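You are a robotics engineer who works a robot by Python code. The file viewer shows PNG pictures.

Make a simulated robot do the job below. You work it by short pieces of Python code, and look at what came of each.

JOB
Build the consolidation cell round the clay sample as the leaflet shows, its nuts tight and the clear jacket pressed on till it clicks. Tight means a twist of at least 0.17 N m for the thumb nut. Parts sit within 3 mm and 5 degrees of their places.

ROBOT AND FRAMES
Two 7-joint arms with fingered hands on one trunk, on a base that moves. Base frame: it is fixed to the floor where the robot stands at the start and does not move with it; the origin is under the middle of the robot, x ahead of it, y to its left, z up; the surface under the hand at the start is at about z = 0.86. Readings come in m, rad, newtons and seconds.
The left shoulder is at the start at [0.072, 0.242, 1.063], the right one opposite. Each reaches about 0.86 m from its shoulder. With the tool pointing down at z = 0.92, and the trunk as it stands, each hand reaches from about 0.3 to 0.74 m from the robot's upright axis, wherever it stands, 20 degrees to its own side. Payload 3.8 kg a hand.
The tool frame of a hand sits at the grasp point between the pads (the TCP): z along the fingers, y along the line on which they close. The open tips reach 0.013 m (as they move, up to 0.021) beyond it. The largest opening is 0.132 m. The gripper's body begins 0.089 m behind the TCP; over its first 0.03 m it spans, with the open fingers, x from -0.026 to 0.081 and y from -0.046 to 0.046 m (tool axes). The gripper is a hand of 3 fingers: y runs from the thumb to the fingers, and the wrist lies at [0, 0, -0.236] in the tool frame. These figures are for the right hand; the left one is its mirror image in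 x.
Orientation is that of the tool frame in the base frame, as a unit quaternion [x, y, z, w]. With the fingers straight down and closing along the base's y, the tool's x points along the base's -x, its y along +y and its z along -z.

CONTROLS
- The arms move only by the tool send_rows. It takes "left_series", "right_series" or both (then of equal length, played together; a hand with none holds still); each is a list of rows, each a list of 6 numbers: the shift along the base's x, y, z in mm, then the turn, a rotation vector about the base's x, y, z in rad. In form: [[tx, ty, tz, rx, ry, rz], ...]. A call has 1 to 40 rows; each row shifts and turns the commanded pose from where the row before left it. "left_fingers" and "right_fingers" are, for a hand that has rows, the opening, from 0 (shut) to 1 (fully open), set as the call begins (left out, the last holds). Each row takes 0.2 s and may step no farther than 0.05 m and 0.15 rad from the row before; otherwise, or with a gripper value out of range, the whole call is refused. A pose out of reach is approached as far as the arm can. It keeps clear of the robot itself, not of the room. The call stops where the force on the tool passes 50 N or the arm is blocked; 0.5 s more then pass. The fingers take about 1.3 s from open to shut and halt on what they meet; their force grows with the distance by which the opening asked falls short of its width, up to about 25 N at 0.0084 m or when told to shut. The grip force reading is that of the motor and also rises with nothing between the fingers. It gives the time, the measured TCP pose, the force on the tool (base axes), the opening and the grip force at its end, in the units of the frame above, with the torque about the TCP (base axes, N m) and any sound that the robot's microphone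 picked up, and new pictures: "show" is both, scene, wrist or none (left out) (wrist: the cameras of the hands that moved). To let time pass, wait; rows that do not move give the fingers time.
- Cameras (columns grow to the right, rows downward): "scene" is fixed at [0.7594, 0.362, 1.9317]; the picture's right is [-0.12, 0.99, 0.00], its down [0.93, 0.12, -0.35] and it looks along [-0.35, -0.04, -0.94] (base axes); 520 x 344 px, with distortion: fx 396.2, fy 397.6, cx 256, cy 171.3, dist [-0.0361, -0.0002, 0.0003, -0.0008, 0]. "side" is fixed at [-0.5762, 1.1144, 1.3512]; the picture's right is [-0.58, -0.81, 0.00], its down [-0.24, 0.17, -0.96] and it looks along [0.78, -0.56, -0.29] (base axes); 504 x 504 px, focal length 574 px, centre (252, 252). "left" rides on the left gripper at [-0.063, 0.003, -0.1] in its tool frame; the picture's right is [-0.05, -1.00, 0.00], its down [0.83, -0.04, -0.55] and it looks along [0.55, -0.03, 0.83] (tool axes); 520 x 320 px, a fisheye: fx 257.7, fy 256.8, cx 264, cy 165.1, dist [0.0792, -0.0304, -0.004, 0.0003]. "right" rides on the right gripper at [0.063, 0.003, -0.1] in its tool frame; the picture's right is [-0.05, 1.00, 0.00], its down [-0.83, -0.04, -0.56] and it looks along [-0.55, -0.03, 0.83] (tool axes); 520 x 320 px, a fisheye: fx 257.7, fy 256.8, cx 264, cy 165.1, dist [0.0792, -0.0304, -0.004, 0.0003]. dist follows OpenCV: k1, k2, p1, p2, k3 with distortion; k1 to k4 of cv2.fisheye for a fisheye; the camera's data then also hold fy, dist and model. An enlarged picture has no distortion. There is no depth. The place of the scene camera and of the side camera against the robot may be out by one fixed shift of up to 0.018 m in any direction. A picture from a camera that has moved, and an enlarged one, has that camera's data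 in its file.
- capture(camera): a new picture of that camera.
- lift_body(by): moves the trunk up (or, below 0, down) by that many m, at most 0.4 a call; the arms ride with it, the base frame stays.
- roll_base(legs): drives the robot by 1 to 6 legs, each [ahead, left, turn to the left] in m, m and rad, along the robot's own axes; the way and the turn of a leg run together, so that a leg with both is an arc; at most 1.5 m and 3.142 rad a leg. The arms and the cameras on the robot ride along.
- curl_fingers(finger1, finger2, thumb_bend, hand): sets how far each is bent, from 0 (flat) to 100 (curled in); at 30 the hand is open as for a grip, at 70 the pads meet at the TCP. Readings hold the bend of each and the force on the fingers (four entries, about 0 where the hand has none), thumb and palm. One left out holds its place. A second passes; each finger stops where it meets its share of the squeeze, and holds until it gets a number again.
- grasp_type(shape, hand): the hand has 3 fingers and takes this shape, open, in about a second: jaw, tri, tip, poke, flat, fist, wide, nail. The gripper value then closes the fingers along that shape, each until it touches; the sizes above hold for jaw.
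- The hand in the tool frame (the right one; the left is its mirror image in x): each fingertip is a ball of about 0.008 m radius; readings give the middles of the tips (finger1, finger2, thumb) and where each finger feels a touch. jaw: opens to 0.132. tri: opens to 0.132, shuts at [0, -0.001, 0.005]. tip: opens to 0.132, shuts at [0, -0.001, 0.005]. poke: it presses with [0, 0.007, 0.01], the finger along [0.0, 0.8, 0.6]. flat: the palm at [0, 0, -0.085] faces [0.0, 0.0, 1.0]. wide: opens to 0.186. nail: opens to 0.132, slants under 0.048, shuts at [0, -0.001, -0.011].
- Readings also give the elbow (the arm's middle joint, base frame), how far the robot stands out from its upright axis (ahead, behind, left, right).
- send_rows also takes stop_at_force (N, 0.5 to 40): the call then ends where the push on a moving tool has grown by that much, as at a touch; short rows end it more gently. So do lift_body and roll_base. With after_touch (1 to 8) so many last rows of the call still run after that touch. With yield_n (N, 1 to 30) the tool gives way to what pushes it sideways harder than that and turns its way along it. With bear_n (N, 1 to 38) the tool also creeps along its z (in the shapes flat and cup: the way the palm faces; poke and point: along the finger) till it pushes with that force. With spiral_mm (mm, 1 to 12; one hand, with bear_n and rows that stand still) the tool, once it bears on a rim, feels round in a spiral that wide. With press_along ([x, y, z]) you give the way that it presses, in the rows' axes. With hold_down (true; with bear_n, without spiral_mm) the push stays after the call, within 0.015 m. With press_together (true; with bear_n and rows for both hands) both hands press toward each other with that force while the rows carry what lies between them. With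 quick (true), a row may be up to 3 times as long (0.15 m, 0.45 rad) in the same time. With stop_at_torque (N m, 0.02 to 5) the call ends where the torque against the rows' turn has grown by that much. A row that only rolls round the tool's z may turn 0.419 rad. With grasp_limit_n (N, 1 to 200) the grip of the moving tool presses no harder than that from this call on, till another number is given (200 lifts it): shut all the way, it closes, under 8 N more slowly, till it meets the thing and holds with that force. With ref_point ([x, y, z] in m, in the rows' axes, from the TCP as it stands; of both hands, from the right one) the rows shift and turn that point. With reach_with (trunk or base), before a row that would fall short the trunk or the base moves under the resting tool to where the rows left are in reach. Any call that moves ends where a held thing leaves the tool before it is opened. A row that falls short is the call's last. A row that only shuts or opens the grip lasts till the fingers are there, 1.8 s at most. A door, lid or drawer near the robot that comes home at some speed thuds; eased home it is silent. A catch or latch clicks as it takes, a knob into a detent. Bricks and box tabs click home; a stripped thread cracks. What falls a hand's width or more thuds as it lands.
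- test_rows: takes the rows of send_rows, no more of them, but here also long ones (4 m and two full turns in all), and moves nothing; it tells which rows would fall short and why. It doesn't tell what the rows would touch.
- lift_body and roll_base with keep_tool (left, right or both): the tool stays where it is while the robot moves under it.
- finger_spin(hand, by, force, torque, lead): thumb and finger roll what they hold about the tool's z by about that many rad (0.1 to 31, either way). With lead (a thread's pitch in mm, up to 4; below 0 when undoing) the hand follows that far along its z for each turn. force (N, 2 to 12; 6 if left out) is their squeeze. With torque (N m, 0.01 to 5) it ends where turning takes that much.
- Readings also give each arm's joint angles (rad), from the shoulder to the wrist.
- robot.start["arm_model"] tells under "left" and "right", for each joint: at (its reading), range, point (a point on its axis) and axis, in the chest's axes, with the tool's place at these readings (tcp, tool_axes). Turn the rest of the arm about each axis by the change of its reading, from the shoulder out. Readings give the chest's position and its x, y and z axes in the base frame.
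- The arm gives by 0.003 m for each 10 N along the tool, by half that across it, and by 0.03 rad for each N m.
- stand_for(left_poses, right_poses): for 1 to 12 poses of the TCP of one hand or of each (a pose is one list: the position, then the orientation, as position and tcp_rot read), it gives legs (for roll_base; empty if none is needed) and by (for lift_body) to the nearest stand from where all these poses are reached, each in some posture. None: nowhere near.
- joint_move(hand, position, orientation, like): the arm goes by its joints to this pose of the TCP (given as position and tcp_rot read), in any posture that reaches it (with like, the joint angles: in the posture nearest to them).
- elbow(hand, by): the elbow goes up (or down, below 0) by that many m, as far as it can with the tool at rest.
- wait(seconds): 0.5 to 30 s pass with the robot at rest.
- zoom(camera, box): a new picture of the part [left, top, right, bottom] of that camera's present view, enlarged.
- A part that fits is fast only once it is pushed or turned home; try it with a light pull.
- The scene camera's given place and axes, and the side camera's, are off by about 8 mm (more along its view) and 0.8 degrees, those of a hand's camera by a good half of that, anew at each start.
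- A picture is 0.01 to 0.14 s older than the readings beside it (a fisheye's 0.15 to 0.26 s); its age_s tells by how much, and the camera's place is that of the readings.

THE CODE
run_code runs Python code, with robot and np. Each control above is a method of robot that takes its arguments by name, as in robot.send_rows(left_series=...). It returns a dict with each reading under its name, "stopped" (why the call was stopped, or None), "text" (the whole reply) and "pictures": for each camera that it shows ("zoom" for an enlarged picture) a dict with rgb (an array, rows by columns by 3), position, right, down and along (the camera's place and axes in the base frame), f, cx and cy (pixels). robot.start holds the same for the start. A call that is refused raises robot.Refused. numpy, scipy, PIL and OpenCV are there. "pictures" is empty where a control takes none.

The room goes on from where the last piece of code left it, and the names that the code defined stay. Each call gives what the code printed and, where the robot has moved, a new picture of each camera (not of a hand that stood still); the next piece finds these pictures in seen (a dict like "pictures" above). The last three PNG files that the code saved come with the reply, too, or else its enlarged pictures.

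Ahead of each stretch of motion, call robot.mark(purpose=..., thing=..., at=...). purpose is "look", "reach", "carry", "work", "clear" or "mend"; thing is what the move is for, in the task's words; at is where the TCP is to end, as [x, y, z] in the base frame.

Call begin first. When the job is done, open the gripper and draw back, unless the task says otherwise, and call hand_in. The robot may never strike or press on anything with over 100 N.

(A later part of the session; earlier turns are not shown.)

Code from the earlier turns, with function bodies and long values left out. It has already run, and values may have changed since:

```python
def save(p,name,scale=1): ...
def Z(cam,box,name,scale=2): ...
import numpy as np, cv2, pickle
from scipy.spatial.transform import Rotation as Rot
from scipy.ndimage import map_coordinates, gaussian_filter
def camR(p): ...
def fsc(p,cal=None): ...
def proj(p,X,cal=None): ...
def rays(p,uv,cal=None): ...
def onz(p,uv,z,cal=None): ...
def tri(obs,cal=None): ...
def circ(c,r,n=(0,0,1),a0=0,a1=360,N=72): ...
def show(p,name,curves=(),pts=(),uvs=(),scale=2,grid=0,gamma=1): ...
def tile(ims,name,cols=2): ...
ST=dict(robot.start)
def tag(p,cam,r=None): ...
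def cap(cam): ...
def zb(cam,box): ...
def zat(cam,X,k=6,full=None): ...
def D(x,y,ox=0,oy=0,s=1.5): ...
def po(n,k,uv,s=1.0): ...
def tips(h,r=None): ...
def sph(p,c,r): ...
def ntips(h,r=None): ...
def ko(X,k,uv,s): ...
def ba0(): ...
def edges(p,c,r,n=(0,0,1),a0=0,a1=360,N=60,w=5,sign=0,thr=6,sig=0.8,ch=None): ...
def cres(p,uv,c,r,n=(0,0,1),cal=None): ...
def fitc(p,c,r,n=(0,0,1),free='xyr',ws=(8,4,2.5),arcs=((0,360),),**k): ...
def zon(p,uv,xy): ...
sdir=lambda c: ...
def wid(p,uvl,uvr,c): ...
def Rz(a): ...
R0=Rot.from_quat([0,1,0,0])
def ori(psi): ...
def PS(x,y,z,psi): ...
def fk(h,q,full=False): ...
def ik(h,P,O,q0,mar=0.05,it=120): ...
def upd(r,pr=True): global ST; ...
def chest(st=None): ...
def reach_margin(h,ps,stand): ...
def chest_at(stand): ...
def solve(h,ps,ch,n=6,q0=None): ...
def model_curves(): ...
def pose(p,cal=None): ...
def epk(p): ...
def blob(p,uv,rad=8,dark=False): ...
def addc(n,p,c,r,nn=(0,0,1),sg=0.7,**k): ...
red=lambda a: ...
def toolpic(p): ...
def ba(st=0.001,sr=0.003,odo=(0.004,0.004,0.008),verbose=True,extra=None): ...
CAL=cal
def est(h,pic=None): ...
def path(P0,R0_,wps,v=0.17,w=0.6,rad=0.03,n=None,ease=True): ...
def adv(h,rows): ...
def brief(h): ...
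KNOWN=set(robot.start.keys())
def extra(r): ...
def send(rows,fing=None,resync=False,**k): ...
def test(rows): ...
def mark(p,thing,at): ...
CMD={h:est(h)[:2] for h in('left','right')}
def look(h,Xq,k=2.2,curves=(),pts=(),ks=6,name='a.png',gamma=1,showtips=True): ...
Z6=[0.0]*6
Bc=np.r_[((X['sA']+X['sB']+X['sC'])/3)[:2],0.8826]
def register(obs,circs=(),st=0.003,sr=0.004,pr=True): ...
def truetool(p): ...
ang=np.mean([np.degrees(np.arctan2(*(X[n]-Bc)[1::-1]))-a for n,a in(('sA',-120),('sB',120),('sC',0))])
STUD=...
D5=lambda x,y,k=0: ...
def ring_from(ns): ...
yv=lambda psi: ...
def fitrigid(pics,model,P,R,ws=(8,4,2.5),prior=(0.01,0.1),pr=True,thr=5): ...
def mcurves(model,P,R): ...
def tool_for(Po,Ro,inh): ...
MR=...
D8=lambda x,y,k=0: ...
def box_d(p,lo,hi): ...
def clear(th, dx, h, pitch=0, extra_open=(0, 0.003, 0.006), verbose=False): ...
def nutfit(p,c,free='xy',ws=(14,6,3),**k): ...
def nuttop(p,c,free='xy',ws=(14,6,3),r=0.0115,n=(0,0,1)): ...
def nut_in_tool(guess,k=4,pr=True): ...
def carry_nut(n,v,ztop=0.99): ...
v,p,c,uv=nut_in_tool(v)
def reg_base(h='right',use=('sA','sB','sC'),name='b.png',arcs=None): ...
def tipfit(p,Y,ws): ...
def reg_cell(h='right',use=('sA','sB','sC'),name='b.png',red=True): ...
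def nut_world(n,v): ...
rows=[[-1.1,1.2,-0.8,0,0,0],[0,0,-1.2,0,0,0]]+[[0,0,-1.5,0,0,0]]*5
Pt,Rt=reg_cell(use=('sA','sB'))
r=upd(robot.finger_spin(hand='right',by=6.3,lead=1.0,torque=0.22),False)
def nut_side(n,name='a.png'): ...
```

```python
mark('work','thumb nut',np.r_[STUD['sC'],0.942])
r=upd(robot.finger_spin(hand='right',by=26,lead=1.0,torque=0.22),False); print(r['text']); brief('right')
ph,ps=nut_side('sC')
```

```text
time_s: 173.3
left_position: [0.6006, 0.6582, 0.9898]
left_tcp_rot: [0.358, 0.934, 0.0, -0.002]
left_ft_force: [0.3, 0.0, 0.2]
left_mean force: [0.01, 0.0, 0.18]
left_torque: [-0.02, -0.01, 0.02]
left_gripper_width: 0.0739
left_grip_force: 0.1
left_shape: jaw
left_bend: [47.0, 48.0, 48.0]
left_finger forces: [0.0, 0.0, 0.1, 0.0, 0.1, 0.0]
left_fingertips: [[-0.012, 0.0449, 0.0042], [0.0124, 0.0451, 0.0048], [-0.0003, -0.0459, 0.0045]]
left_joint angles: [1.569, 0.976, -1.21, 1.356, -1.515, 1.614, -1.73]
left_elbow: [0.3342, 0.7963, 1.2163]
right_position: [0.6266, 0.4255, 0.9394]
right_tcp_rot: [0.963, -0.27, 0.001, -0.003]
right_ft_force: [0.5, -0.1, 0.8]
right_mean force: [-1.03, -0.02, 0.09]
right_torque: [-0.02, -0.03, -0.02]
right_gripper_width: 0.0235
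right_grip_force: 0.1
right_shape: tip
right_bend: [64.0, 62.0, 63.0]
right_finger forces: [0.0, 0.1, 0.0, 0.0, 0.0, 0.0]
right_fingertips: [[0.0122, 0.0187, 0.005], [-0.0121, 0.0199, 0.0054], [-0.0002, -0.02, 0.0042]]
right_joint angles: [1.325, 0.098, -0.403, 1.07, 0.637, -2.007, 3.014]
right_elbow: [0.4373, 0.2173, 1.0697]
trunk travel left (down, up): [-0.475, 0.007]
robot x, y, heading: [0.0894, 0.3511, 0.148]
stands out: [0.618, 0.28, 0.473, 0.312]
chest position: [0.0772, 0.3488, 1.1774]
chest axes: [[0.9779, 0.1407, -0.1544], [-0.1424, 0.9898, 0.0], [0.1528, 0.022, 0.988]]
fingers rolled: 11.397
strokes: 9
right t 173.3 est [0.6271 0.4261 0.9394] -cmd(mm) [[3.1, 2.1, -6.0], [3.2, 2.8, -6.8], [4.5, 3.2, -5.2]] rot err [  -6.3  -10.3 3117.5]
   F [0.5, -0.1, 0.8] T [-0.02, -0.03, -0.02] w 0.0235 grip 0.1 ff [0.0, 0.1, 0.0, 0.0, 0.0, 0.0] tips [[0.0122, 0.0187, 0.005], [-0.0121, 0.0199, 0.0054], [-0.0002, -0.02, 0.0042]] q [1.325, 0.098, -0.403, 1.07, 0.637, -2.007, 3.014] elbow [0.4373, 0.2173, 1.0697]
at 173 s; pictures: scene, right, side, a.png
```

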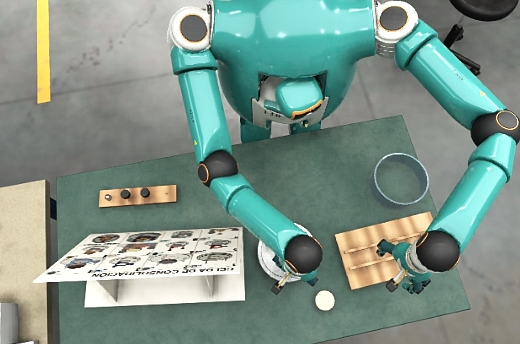

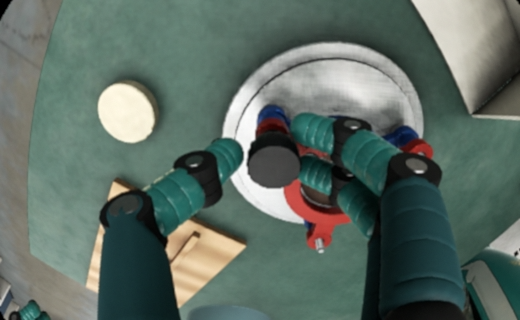

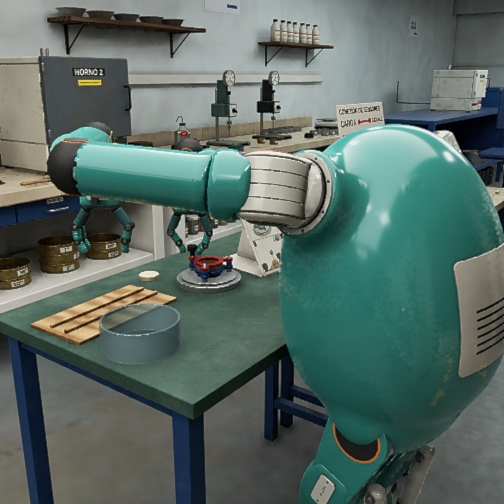

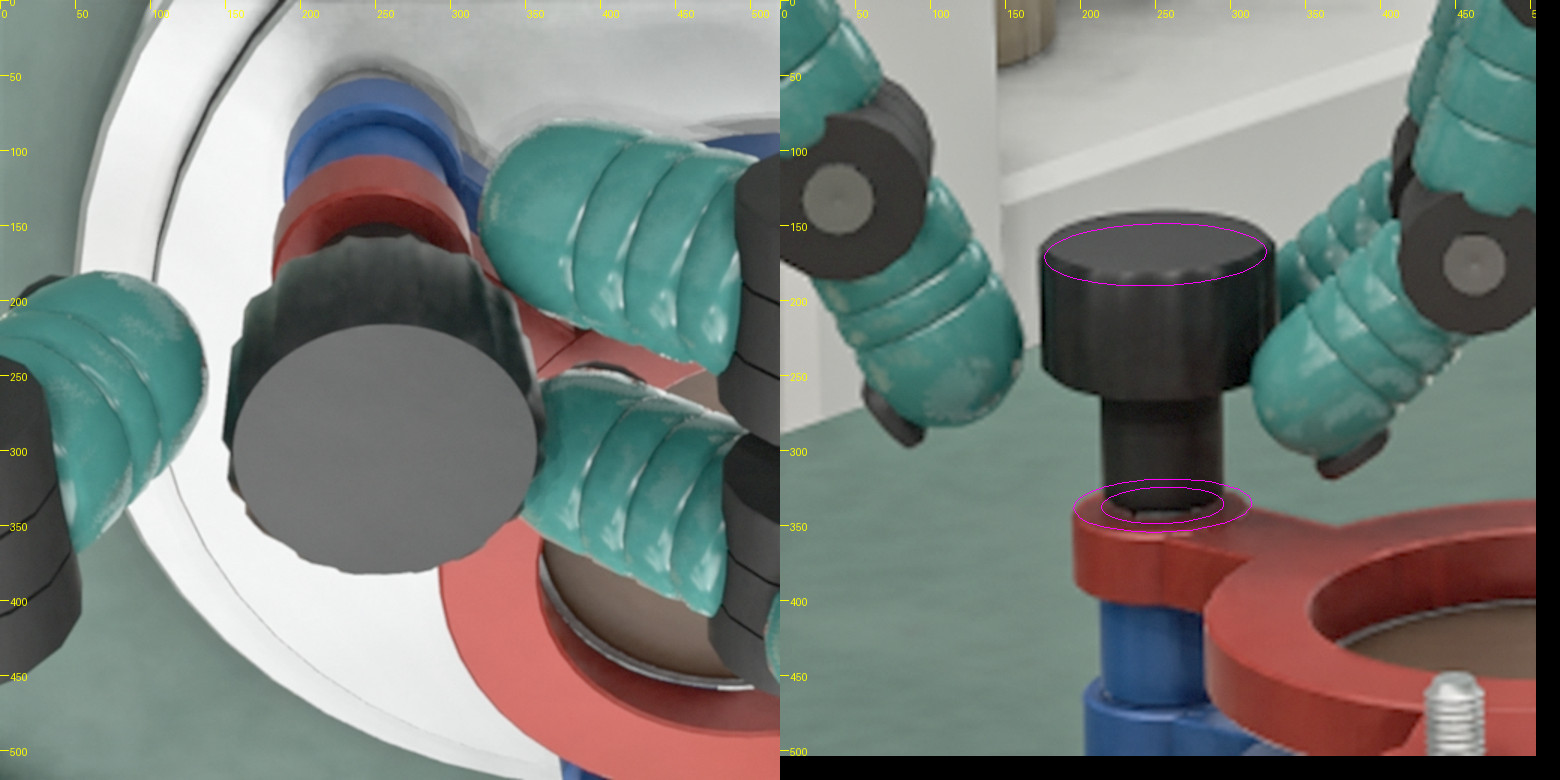

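```python
print({k:v for k,v in r.items() if k not in KNOWN or k=='stopped'})
CMD['right']=est('right')[:2]; print((CMD['right'][1]*R0.inv()).as_euler('ZYX',degrees=True))
v,p,c,uv=nut_in_tool([0.002,0.002,-0.008]); show(p,'b.png',uvs=[uv],scale=1.0,gamma=0.7)
c_,Rc=chest(); P_,O_,pts,ax=fk('right',ST['right_joint angles'],True); print(c_+pts@Rc.T)
```

```text
{'stopped': None, 'left_mean force': [0.01, 0.0, 0.18], 'right_mean force': [-1.03, -0.02, 0.09], 'fingers rolled': 11.397, 'strokes': 9}
[148.6192   0.0072  -0.4443]
nut top in tool (mm) [ 123.52   26.78 -205.67] 4 0.07
[[0.1215 0.1795 1.1743]
 [0.1523 0.1188 1.1858]
 [0.2363 0.1428 1.1442]
 [0.4372 0.2182 1.0685]
 [0.5112 0.2823 1.088 ]
 [0.6256 0.4248 1.1749]
 [0.6258 0.4251 1.12  ]]
at 173 s; pictures: b.png
```

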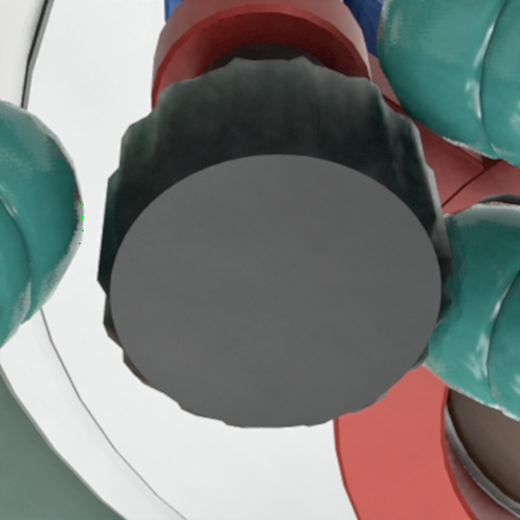

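```python
def nut_rel(ztop,k=3.5,pr=True,name=None):
    """nut top in the tool frame, from its expected height; robust search"""
    full=cap('right'); Pt,Rt=truetool(full); n=-Rt.apply([0,0,1]); g=Pt+Rt.apply([0,0,ztop]); p=zat('right',g,k,full)
    a=gaussian_filter(np.asarray(p['rgb']).astype(float),(2,2,0)); u=proj(p,g)[0].astype(int); col=np.median(a[u[1]-15:u[1]+15,u[0]-15:u[0]+15].reshape(-1,3),0)
    from scipy.ndimage import label,binary_opening
    m=binary_opening((np.abs(a-col).max(2)<0.22*col.mean())&(np.abs((a[...,1]-a[...,0])-(col[1]-col[0]))<8),iterations=4); lb,_=label(m); m=lb==lb[u[1],u[0]]; yy,xx=np.nonzero(m)
    g=onz(p,(xx.mean(),yy.mean()),g[2])[0]
    c,_,uv,e=nuttop(p,g,free='xy',ws=(10,6),r=0.01155,n=n); c,_,uv,e=nuttop(p,c,free='xyz',ws=(6,4,3),r=0.01155,n=n); v=Rt.inv().apply(c-Pt)
    if pr: print('nut top in tool (mm)',(v*1000).round(2),len(uv),round(e,2))
    if name: show(p,name,uvs=[uv],scale=1.0,gamma=0.7)
    assert len(uv)>28 and abs(v[2]-ztop)<0.004, 'nut fit failed'
    return v
v=nut_rel(-0.007,name='b.png')
d=CMD['right'][1].apply([v[0],v[1]-0.0004,v[2]+0.003])*1000; print(d)
back=[[float(x) for x in np.r_[d,0,0,0]]]
def roll(a,step=0.40):
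    n=int(np.ceil(abs(a)/step))+1; w=np.ones(n); w[0]=w[-1]=0.5
    return [[0.0,0.0,0.0,0.0,0.0,float(a*x/w.sum())] for x in w]
t=test(dict(right=back+roll(np.radians(300))))
```

```text
nut top in tool (mm) [-1.53  2.92 -7.54] 44 0.23
[-2.6367 -1.39    4.5241]
test: right hand would fall short: row 1 (row 1: joint 6, 7 at its end (1 is at the shoulder); short by 0.007 m and 0.0 rad; another posture of the arm reaches the last pose; with reach_with the robot looks for a place from which the rows are in reach)
right fingertips at the last pose, as now bent (base frame): [[0.604, 0.412, 0.94], [0.604, 0.436, 0.94], [0.643, 0.423, 0.941]]
at 173 s; pictures: scene, side, b.png
```

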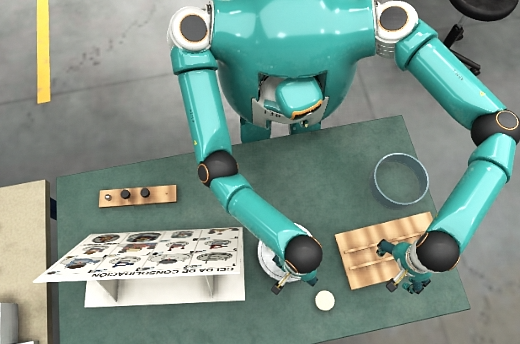

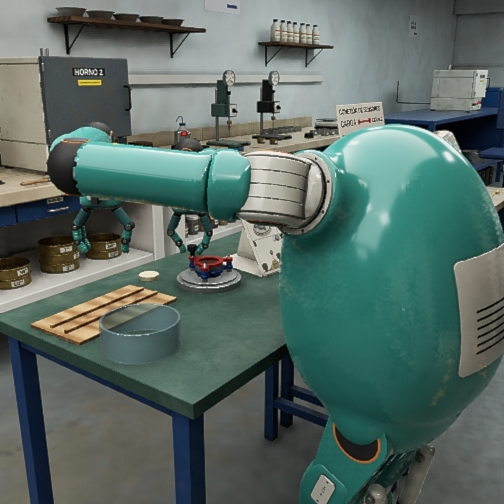

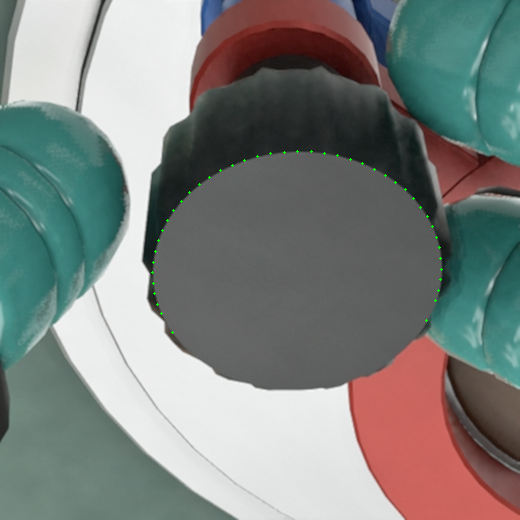

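```python
mark('mend','thumb nut',np.r_[STUD['sC'],0.944])
rows=[[0,0,0,0,0,0.1],[float(d[0]),float(d[1]),0,0,0,0.3],[0,0,0,0,0,0.3],[0,0,0,0,0,0.1]]
t=test(dict(right=rows))
r=send(dict(right=rows),dict(right=0.28))
r=upd(robot.elbow(hand='right',by=0.13),False); extra(r); brief('right')
t=test(dict(right=[[0,0,4,0,0,0]]+roll(np.radians(255))))
```

```text
test: every row is in reach
right fingertips at the last pose, as now bent (base frame): [[0.64, 0.408, 0.935], [0.617, 0.401, 0.935], [0.618, 0.443, 0.937]]
Traceback (most recent call last):
  File "code72", line 5, in <module>
    r=send(dict(right=rows),dict(right=0.28))
Refused: row 2 steps farther than a row can; nothing moved
at 173 s; pictures: scene, side
```

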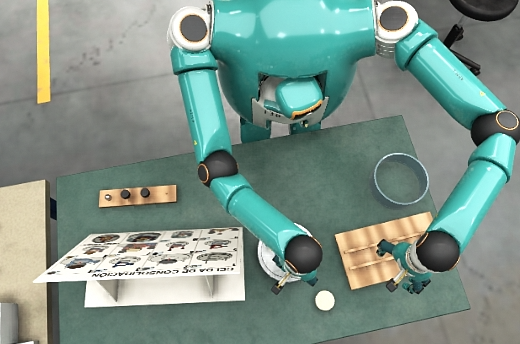

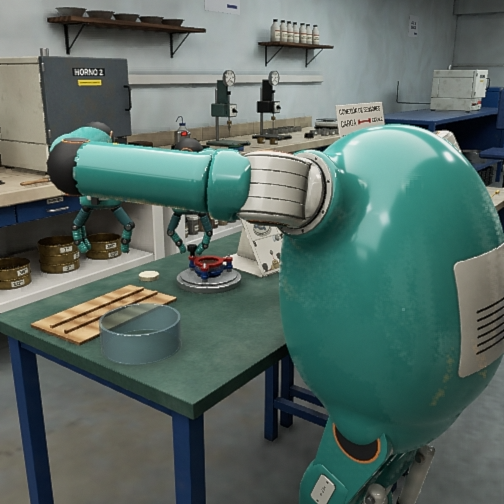

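```python
psi=(CMD['right'][1]*R0.inv()).as_euler('ZYX',degrees=True)[0]
fix=(ori(psi)*CMD['right'][1].inv()).as_rotvec(); print(fix)
rows=[[0,0,0,0,0,0.1],[float(d[0]),float(d[1]),0,float(fix[0]),float(fix[1]),0.14],[0,0,0,0,0,0.3],[0,0,0,0,0,0.2]]
r=send(dict(right=rows),dict(right=0.28))
r=upd(robot.elbow(hand='right',by=0.13),False); extra(r); brief('right')
print((CMD['right'][1]*R0.inv()).as_euler('ZYX',degrees=True))
t=test(dict(right=[[0,0,4,0,0,0]]+roll(np.radians(255))))
```

```text
[-0.0066  0.0041 -0.    ]
  text: right joints allow a turn about the tool's z of: [0.698, -5.411]
right t 174.4 est [0.6229 0.4243 0.9408] -cmd(mm) [[-1.7, -0.6, 1.8], [-2.0, -0.6, 0.8], [-1.0, -0.1, 1.6]] rot err [ 3.4 -0.5  0.7]
   F [0.5, -0.5, -0.2] T [0.04, 0.03, 0.0] w 0.0372 grip 0.0 ff [0.1, 0.0, 0.0, 0.0, 0.1, 0.0] tips [[0.012, 0.0258, 0.0052], [-0.0121, 0.0259, 0.0054], [-0.0003, -0.0273, 0.0042]] q [1.358, 0.188, -0.565, 1.098, 0.84, -1.953, 2.368] elbow [0.4486, 0.1987, 1.0818]
right t 176.3 est [0.624  0.4239 0.9408] -cmd(mm) [[-1.1, -0.0, 0.9], [-0.4, -1.5, 1.2], [-0.1, -0.9, 1.9]] rot err [ 4.5 -0.7 -4.6]
   F [-0.7, -0.3, 0.2] T [0.05, 0.02, 0.01] w 0.0372 grip 0.0 ff [0.0, 0.0, 0.0, 0.0, 0.1, 0.0] tips [[0.012, 0.0258, 0.0052], [-0.0121, 0.0259, 0.0054], [-0.0003, -0.0273, 0.0042]] q [1.754, 0.454, -1.461, 1.107, 1.714, -1.435, 2.525] elbow [0.4731, 0.1657, 1.209]
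[-168.9821   -0.075    -0.008 ]
test: every row is in reach
right fingertips at the last pose, as now bent (base frame): [[0.597, 0.414, 0.94], [0.598, 0.437, 0.94], [0.651, 0.422, 0.941]]
at 176 s; pictures: scene, right, side
```

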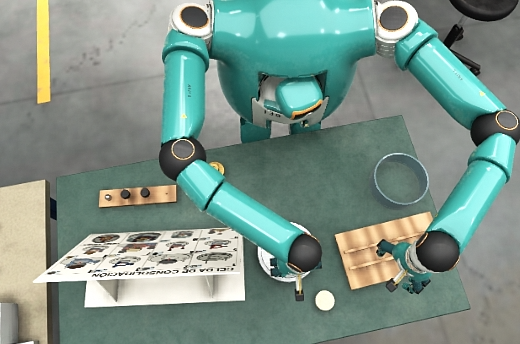

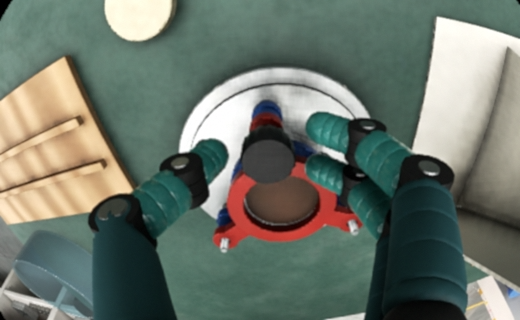

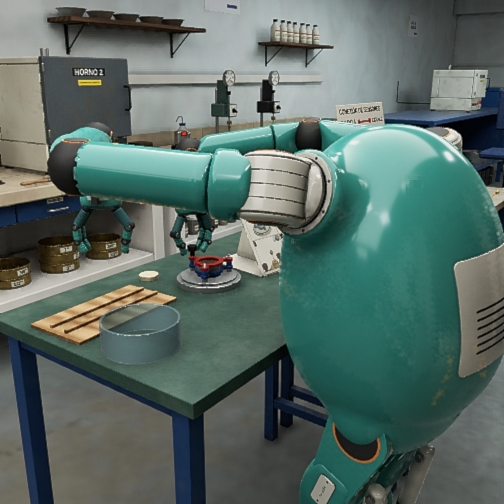

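```python
def psi_of(R): return (R*R0.inv()).as_euler('ZYX',degrees=True)[0]
def short(r,h='right'):
    print('  t',ST['time_s'],'stopped:',r.get('stopped'),'F',ST[h+'_ft_force'],r.get(h+'_mean force'),'T',ST[h+'_torque'],'w',ST[h+'_gripper_width'],'ff',ST[h+'_finger forces'],'q',ST[h+'_joint angles'],'elb z',ST[h+'_elbow'][2],'psi',round(psi_of(Rot.from_quat(ST[h+'_tcp_rot'])),1),{k:v for k,v in r.items() if k not in KNOWN and 'force' not in k and 'touch' not in k and 'joints allow' not in k})
def rs(rows,f=None,**k):
    a=dict(right_series=rows)
    if f is not None: a['right_fingers']=float(f)
    r=upd(robot.send_rows(**a,**k),False); CMD['right']=adv('right',rows)
    if r.get('stopped'): CMD['right']=(CMD['right'][0],ori(psi_of(est('right')[1])))
    short(r); return r
def grip_nut(ztop,force,zgoal=-0.0032):
    v=nut_rel(ztop); d=CMD['right'][1].apply([v[0],v[1]-0.0005,v[2]-zgoal])*1000; assert np.abs(d).max()<4.5
    return rs([[float(x) for x in np.r_[d,0,0,0]],Z6],0.0,grasp_limit_n=force)
mark('work','thumb nut',np.r_[STUD['sC'],0.944])
A=np.radians(255)
r=rs([[0,0,3,0,0,0]]+roll(A)+[Z6])
r=grip_nut(-0.0035,10)
r=rs(roll(-A),stop_at_torque=0.10)
ph,ps=nut_side('sC')
```

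```text
t 179.5 stopped: None F [-0.3, -0.1, -0.1] None T [0.01, 0.0, -0.01] w 0.0372 ff [0.0, 0.1, 0.0, 0.1, 0.0, 0.0] q [1.709, 0.447, -1.353, 1.11, 1.621, -1.511, -1.922] elb z 1.1981 psi 85.9 {}
nut top in tool (mm) [-1.11 -1.24 -3.42] 42 0.17
  t 180.3 stopped: None F [-0.4, -0.4, 0.2] None T [0.02, 0.0, 0.0] w 0.0206 ff [0.0, 0.0, 0.1, 0.0, 1.1, 0.1] q [1.709, 0.44, -1.353, 1.094, 1.621, -1.511, -1.925] elb z 1.1978 psi 85.8 {}
  t 183.3 stopped: None F [-2.8, -1.4, -0.6] None T [-0.06, 0.0, 0.01] w 0.0168 ff [4.0, 6.6, 0.0, 0.0, 8.6, 0.0] q [1.761, 0.449, -1.454, 1.094, 1.714, -1.45, 2.517] elb z 1.2102 psi -169.2 {}
at 183 s; pictures: scene, right, side, a.png
```

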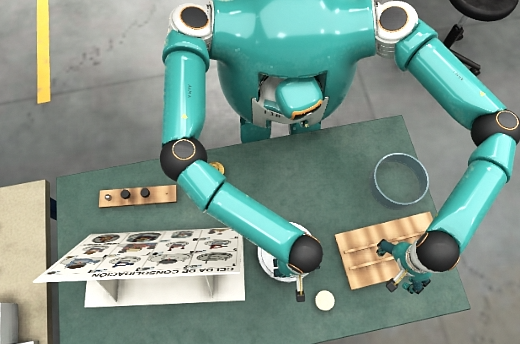

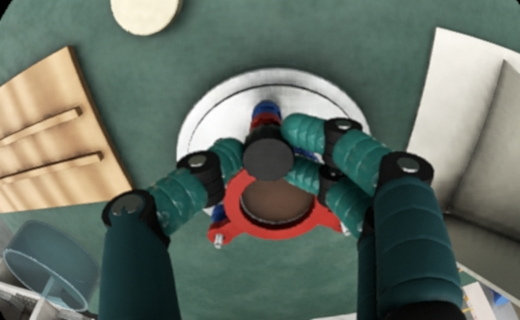

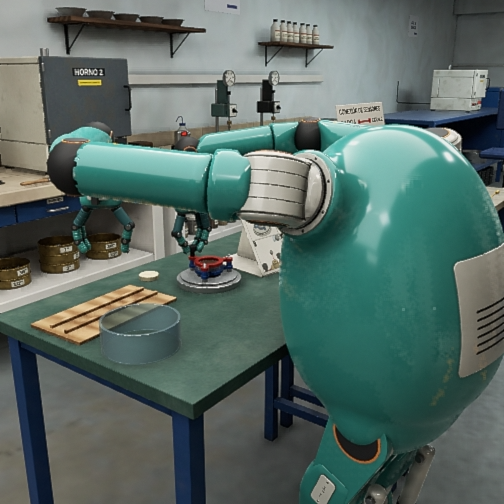

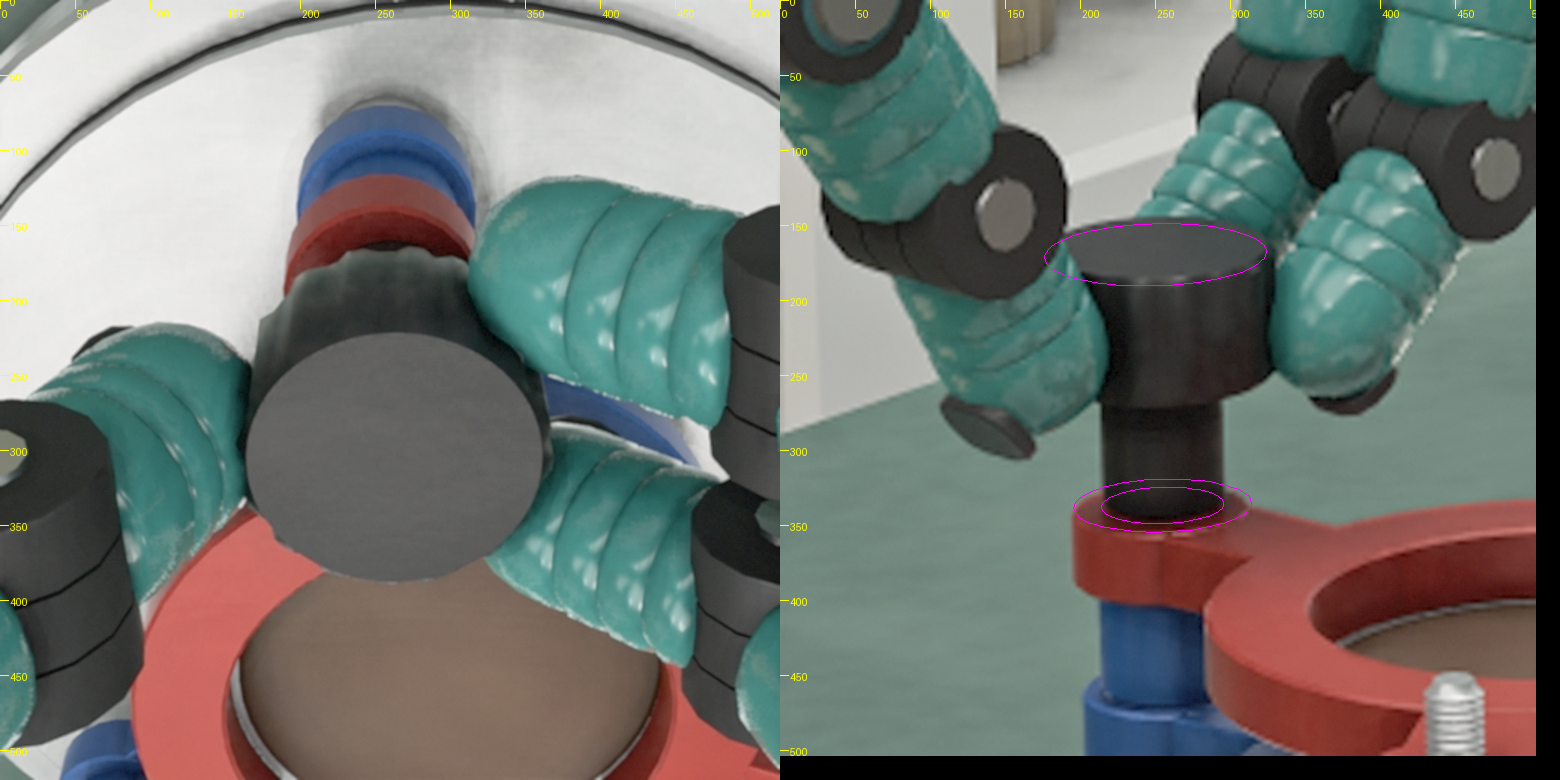

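```python
def unwind(psi_to,f=0.26):
    """open and turn back"""
    p=psi_of(CMD['right'][1]); p=p-360 if p>psi_to+1 else p
    F=np.array(ST['right_ft_force']); e=np.clip(F[:2]*0.2,-0.8,0.8)
    return rs([[float(e[0]),float(e[1]),0,0,0,0],Z6]+roll(np.radians(psi_to-p))+[Z6],f)
def grip_nut(ztop,force,zgoal=-0.0032,gain=0.5):
    v=nut_rel(ztop); d=CMD['right'][1].apply([gain*v[0],gain*(v[1]-0.0005),v[2]-zgoal])*1000; assert np.abs(d).max()<4.5
    return rs([[float(x) for x in np.r_[d,0,0,0]],Z6,Z6],0.0,grasp_limit_n=force)
mark('work','thumb nut',np.r_[STUD['sC'],0.943])
r=unwind(86)
r=grip_nut(-0.003,12,zgoal=-0.0035)
r=rs(roll(-A),stop_at_torque=0.10)
ph,ps=nut_side('sC')
```

```text
t 187.5 stopped: None F [-0.6, 0.3, 0.5] None T [-0.03, 0.0, 0.03] w 0.0349 ff [0.0, 0.0, 0.0, 0.0, 0.0, 0.0] q [1.7, 0.438, -1.339, 1.096, 1.609, -1.517, -1.93] elb z 1.196 psi 86.1 {}
nut top in tool (mm) [ 0.38  0.44 -2.13] 42 0.16
  t 188.5 stopped: None F [0.0, 0.1, -0.7] [-0.1, 0.13, 0.32] T [0.04, 0.01, -0.04] w 0.0199 ff [0.5, 0.1, 0.1, 0.1, 0.3, 0.0] q [1.698, 0.438, -1.339, 1.094, 1.609, -1.515, -1.927] elb z 1.1956 psi 85.9 {}
  t 191.6 stopped: None F [-2.3, -1.6, -0.6] None T [-0.02, 0.06, 0.07] w 0.0179 ff [4.2, 4.9, 0.0, 0.0, 7.3, 0.0] q [1.744, 0.445, -1.435, 1.093, 1.693, -1.459, 2.52] elb z 1.2085 psi -169.3 {}
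at 192 s; pictures: scene, side, a.png
```

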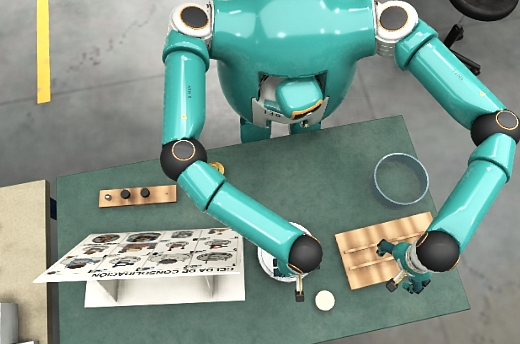

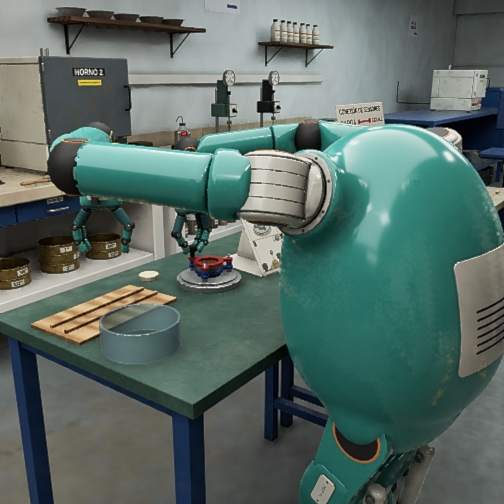

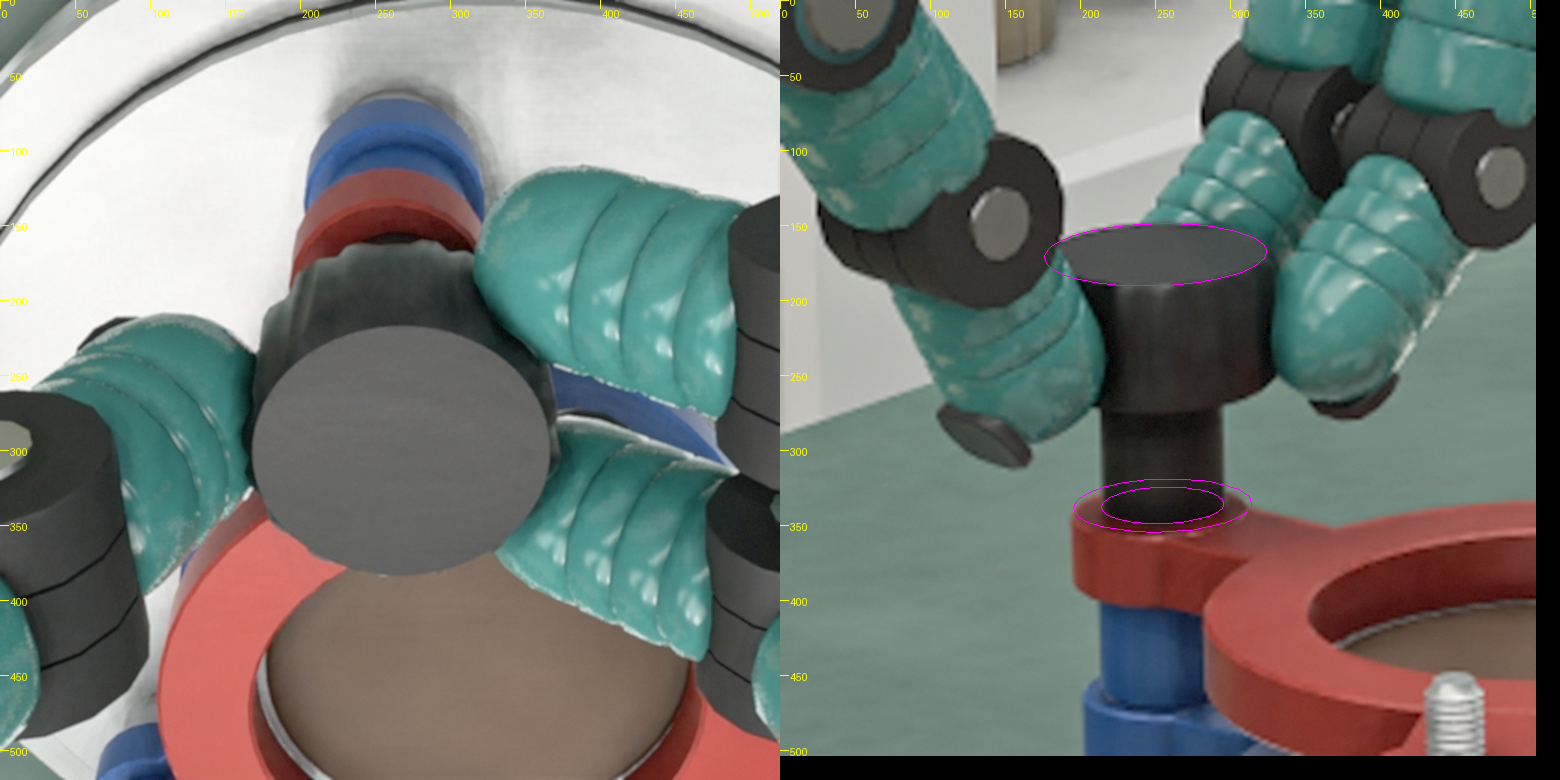

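```python
def torque(h='right',n=1):
    return ST[h+'_torque'][2]
r=rs([[-0.4,-0.3,-0.2,0,0,0],Z6],0.0,grasp_limit_n=20)
r=rs([[0,0,0,0,0,-0.06]]*6+[Z6,Z6],stop_at_torque=0.16)
ph,ps=nut_side('sC')
```

```text
t 192.3 stopped: None F [-1.6, 0.3, -0.7] None T [-0.02, -0.06, 0.05] w 0.0173 ff [9.9, 9.6, 0.1, 0.0, 18.0, 0.0] q [1.744, 0.447, -1.435, 1.096, 1.691, -1.457, 2.519] elb z 1.2085 psi -169.0 {}
  t 194.0 stopped: None F [-0.8, 0.3, -0.2] [-0.03, -0.14, 0.35] T [-0.02, 0.01, 0.1] w 0.0172 ff [11.3, 9.2, 0.0, 0.1, 18.5, 0.1] q [1.761, 0.45, -1.463, 1.103, 1.712, -1.442, 2.878] elb z 1.2143 psi 170.5 {}
at 194 s; pictures: scene, right, side, a.png
```

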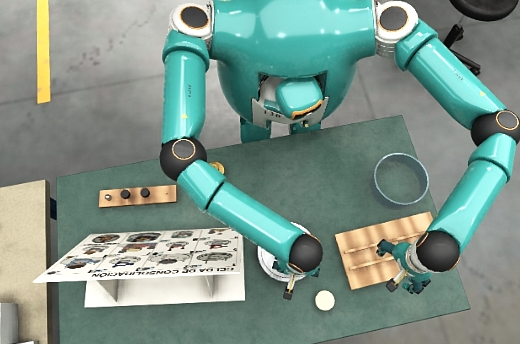

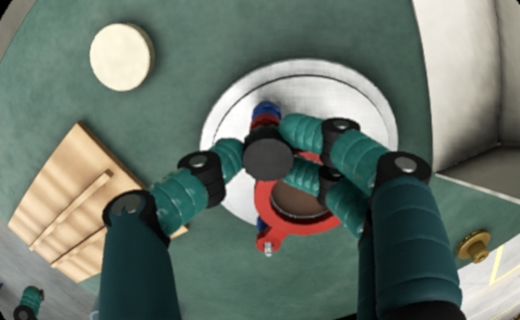

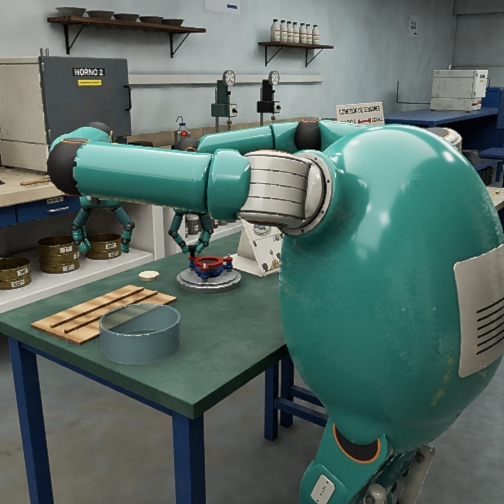

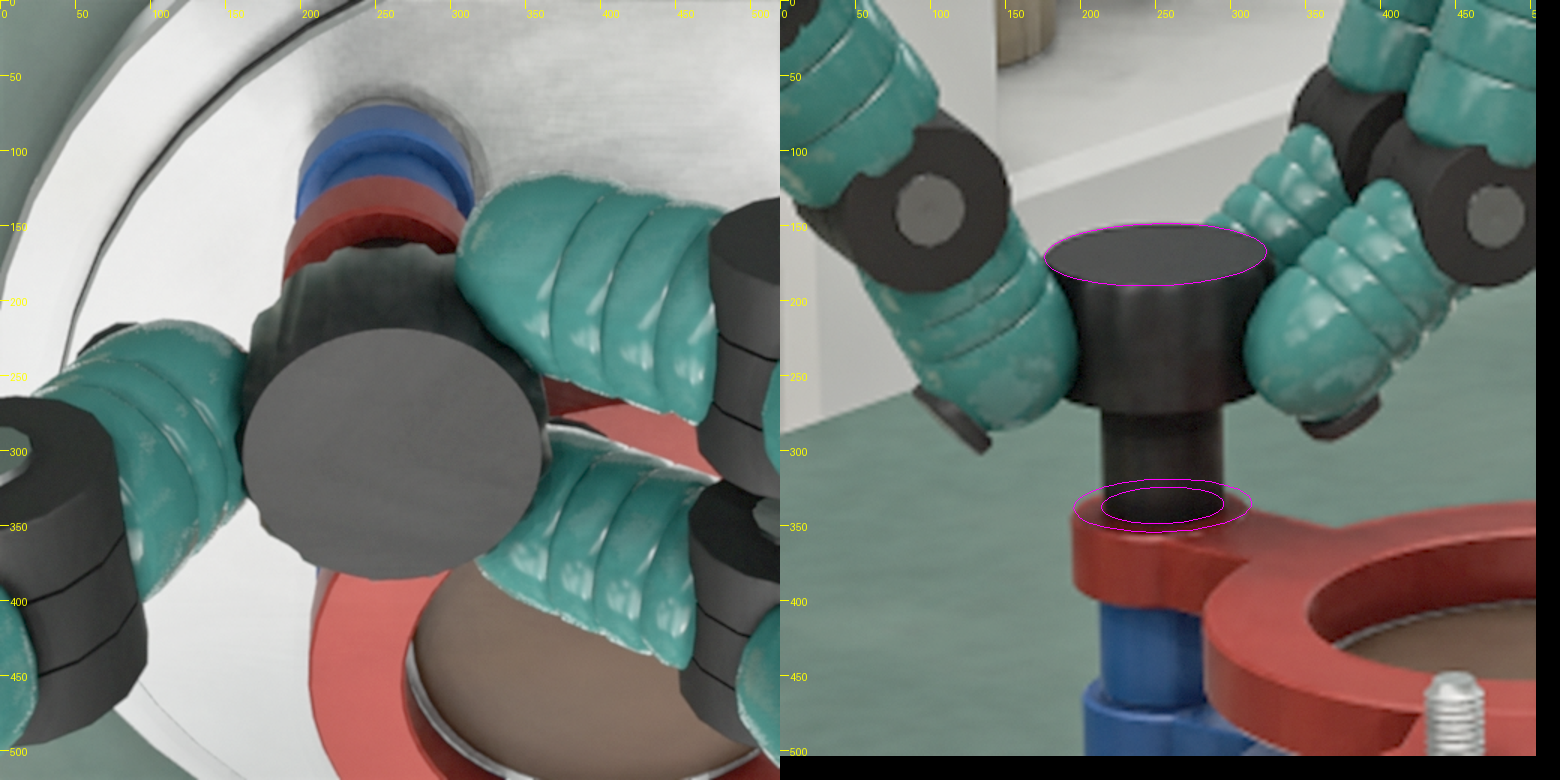

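```python
def unwind(psi_to,f=0.26):
    p=psi_of(CMD['right'][1]); p=p-360 if p>psi_to+1 else p
    F=np.array(ST['right_ft_force']); e=np.clip(F[:2]*0.15,-0.6,0.6)
    return rs([[float(e[0]),float(e[1]),0,0,0,0],Z6]+roll(np.radians(psi_to-p))+[Z6],f)
r=unwind(35)
r=grip_nut(-0.003,22,zgoal=-0.003,gain=0.7)
r=rs([Z6,Z6]+[[0,0,0,0,0,-0.08]]*20,stop_at_torque=0.22)
r=upd(robot.wait(seconds=0.5),False); short(r)
ph,ps=nut_side('sC')
```

```text
t 197.9 stopped: None F [0.6, 0.6, 0.2] None T [-0.02, 0.02, -0.03] w 0.035 ff [0.1, 0.0, 0.0, 0.0, 0.1, 0.0] q [1.709, 0.443, -1.363, 1.103, 1.627, -1.499, -1.033] elb z 1.1967 psi 34.8 {}
nut top in tool (mm) [-0.7   0.54 -4.02] 43 0.28
  t 198.9 stopped: None F [-0.8, 0.6, 0.7] [-0.06, -0.35, 0.07] T [0.01, -0.01, 0.02] w 0.019 ff [0.8, 0.6, 0.0, 0.0, 0.5, 0.0] q [1.709, 0.445, -1.363, 1.103, 1.627, -1.501, -1.03] elb z 1.2012 psi 34.8 {}
  t 203.0 stopped: stopped in row 10 (right hand): the torque grew by the amount asked; the commanded pose is now the measured one F [-0.6, -2.4, -0.3] None T [0.03, 0.0, 0.17] w 0.0172 ff [13.8, 8.5, 0.0, 0.1, 20.6, 0.1] q [1.709, 0.44, -1.368, 1.094, 1.634, -1.501, -0.503] elb z 1.1996 psi 4.1 {'stopped in row 10 (right hand)': 'the torque grew by the amount asked; the commanded pose is now the measured one'}
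  t 203.5 stopped: None F [0.5, -0.7, -0.7] [-0.28, -0.78, -0.03] T [0.0, -0.01, 0.19] w 0.0172 ff [13.8, 8.7, 0.0, 0.0, 20.5, 0.1] q [1.709, 0.44, -1.368, 1.093, 1.634, -1.501, -0.503] elb z 1.1996 psi 4.1 {}
at 203 s; pictures: scene, right, side, a.png
```

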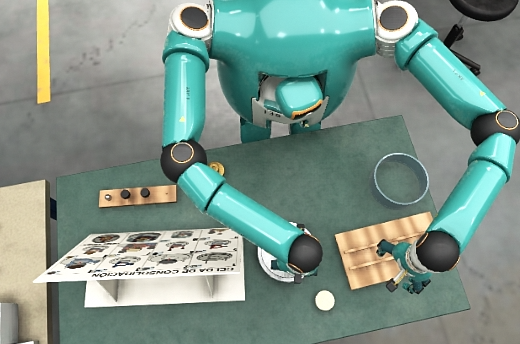

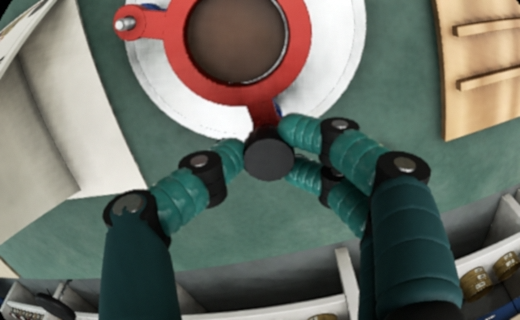

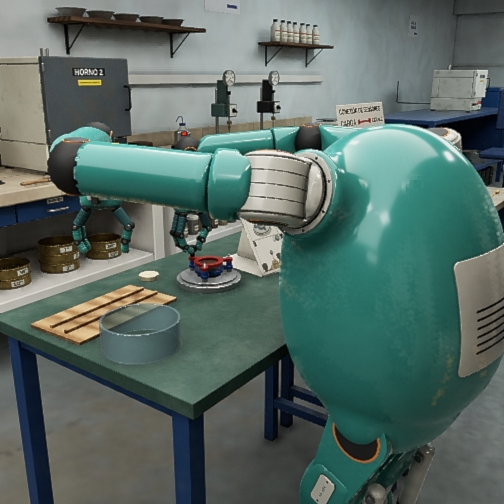

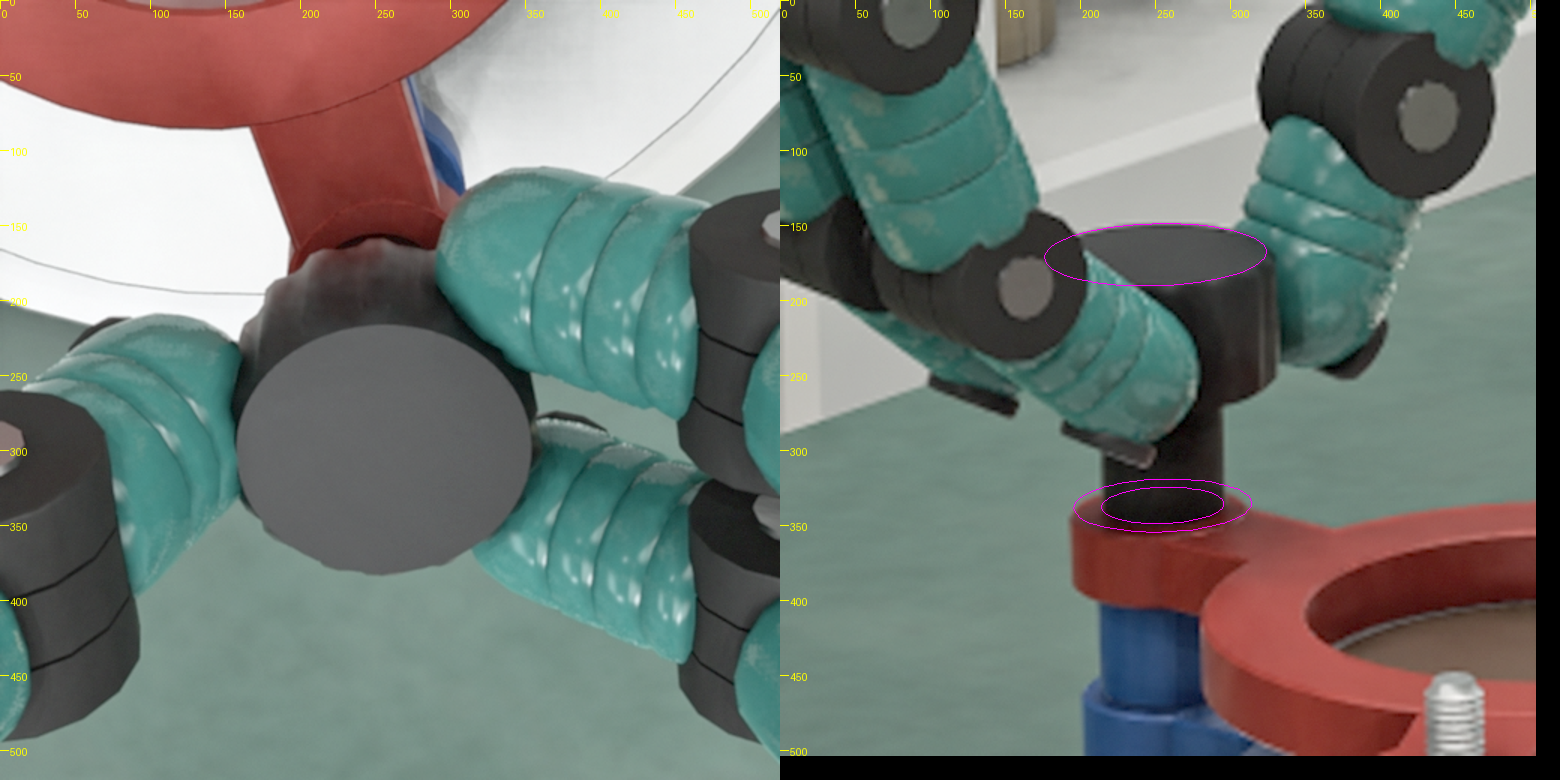

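```python
r=rs([[0,0,0,0,0,-0.06]]*4+[Z6],stop_at_torque=0.14)
T=[ST['right_torque'][2]]
for i in range(2):
    r=upd(robot.wait(seconds=0.5),False); T.append(ST['right_torque'][2])
print(T,ST['right_finger forces'])
ph,ps=nut_side('sC')
```

```text
t 205.5 stopped: None F [-3.0, -0.2, -0.5] None T [0.06, 0.03, 0.25] w 0.0164 ff [15.8, 9.6, 0.0, 0.0, 19.2, 0.1] q [1.705, 0.44, -1.36, 1.093, 1.63, -1.504, -0.262] elb z 1.1968 psi -9.6 {}
[0.25, 0.26, 0.28] [15.8, 9.4, 0.0, 0.0, 18.9, 0.0]
at 207 s; pictures: scene, right, side, a.png
```

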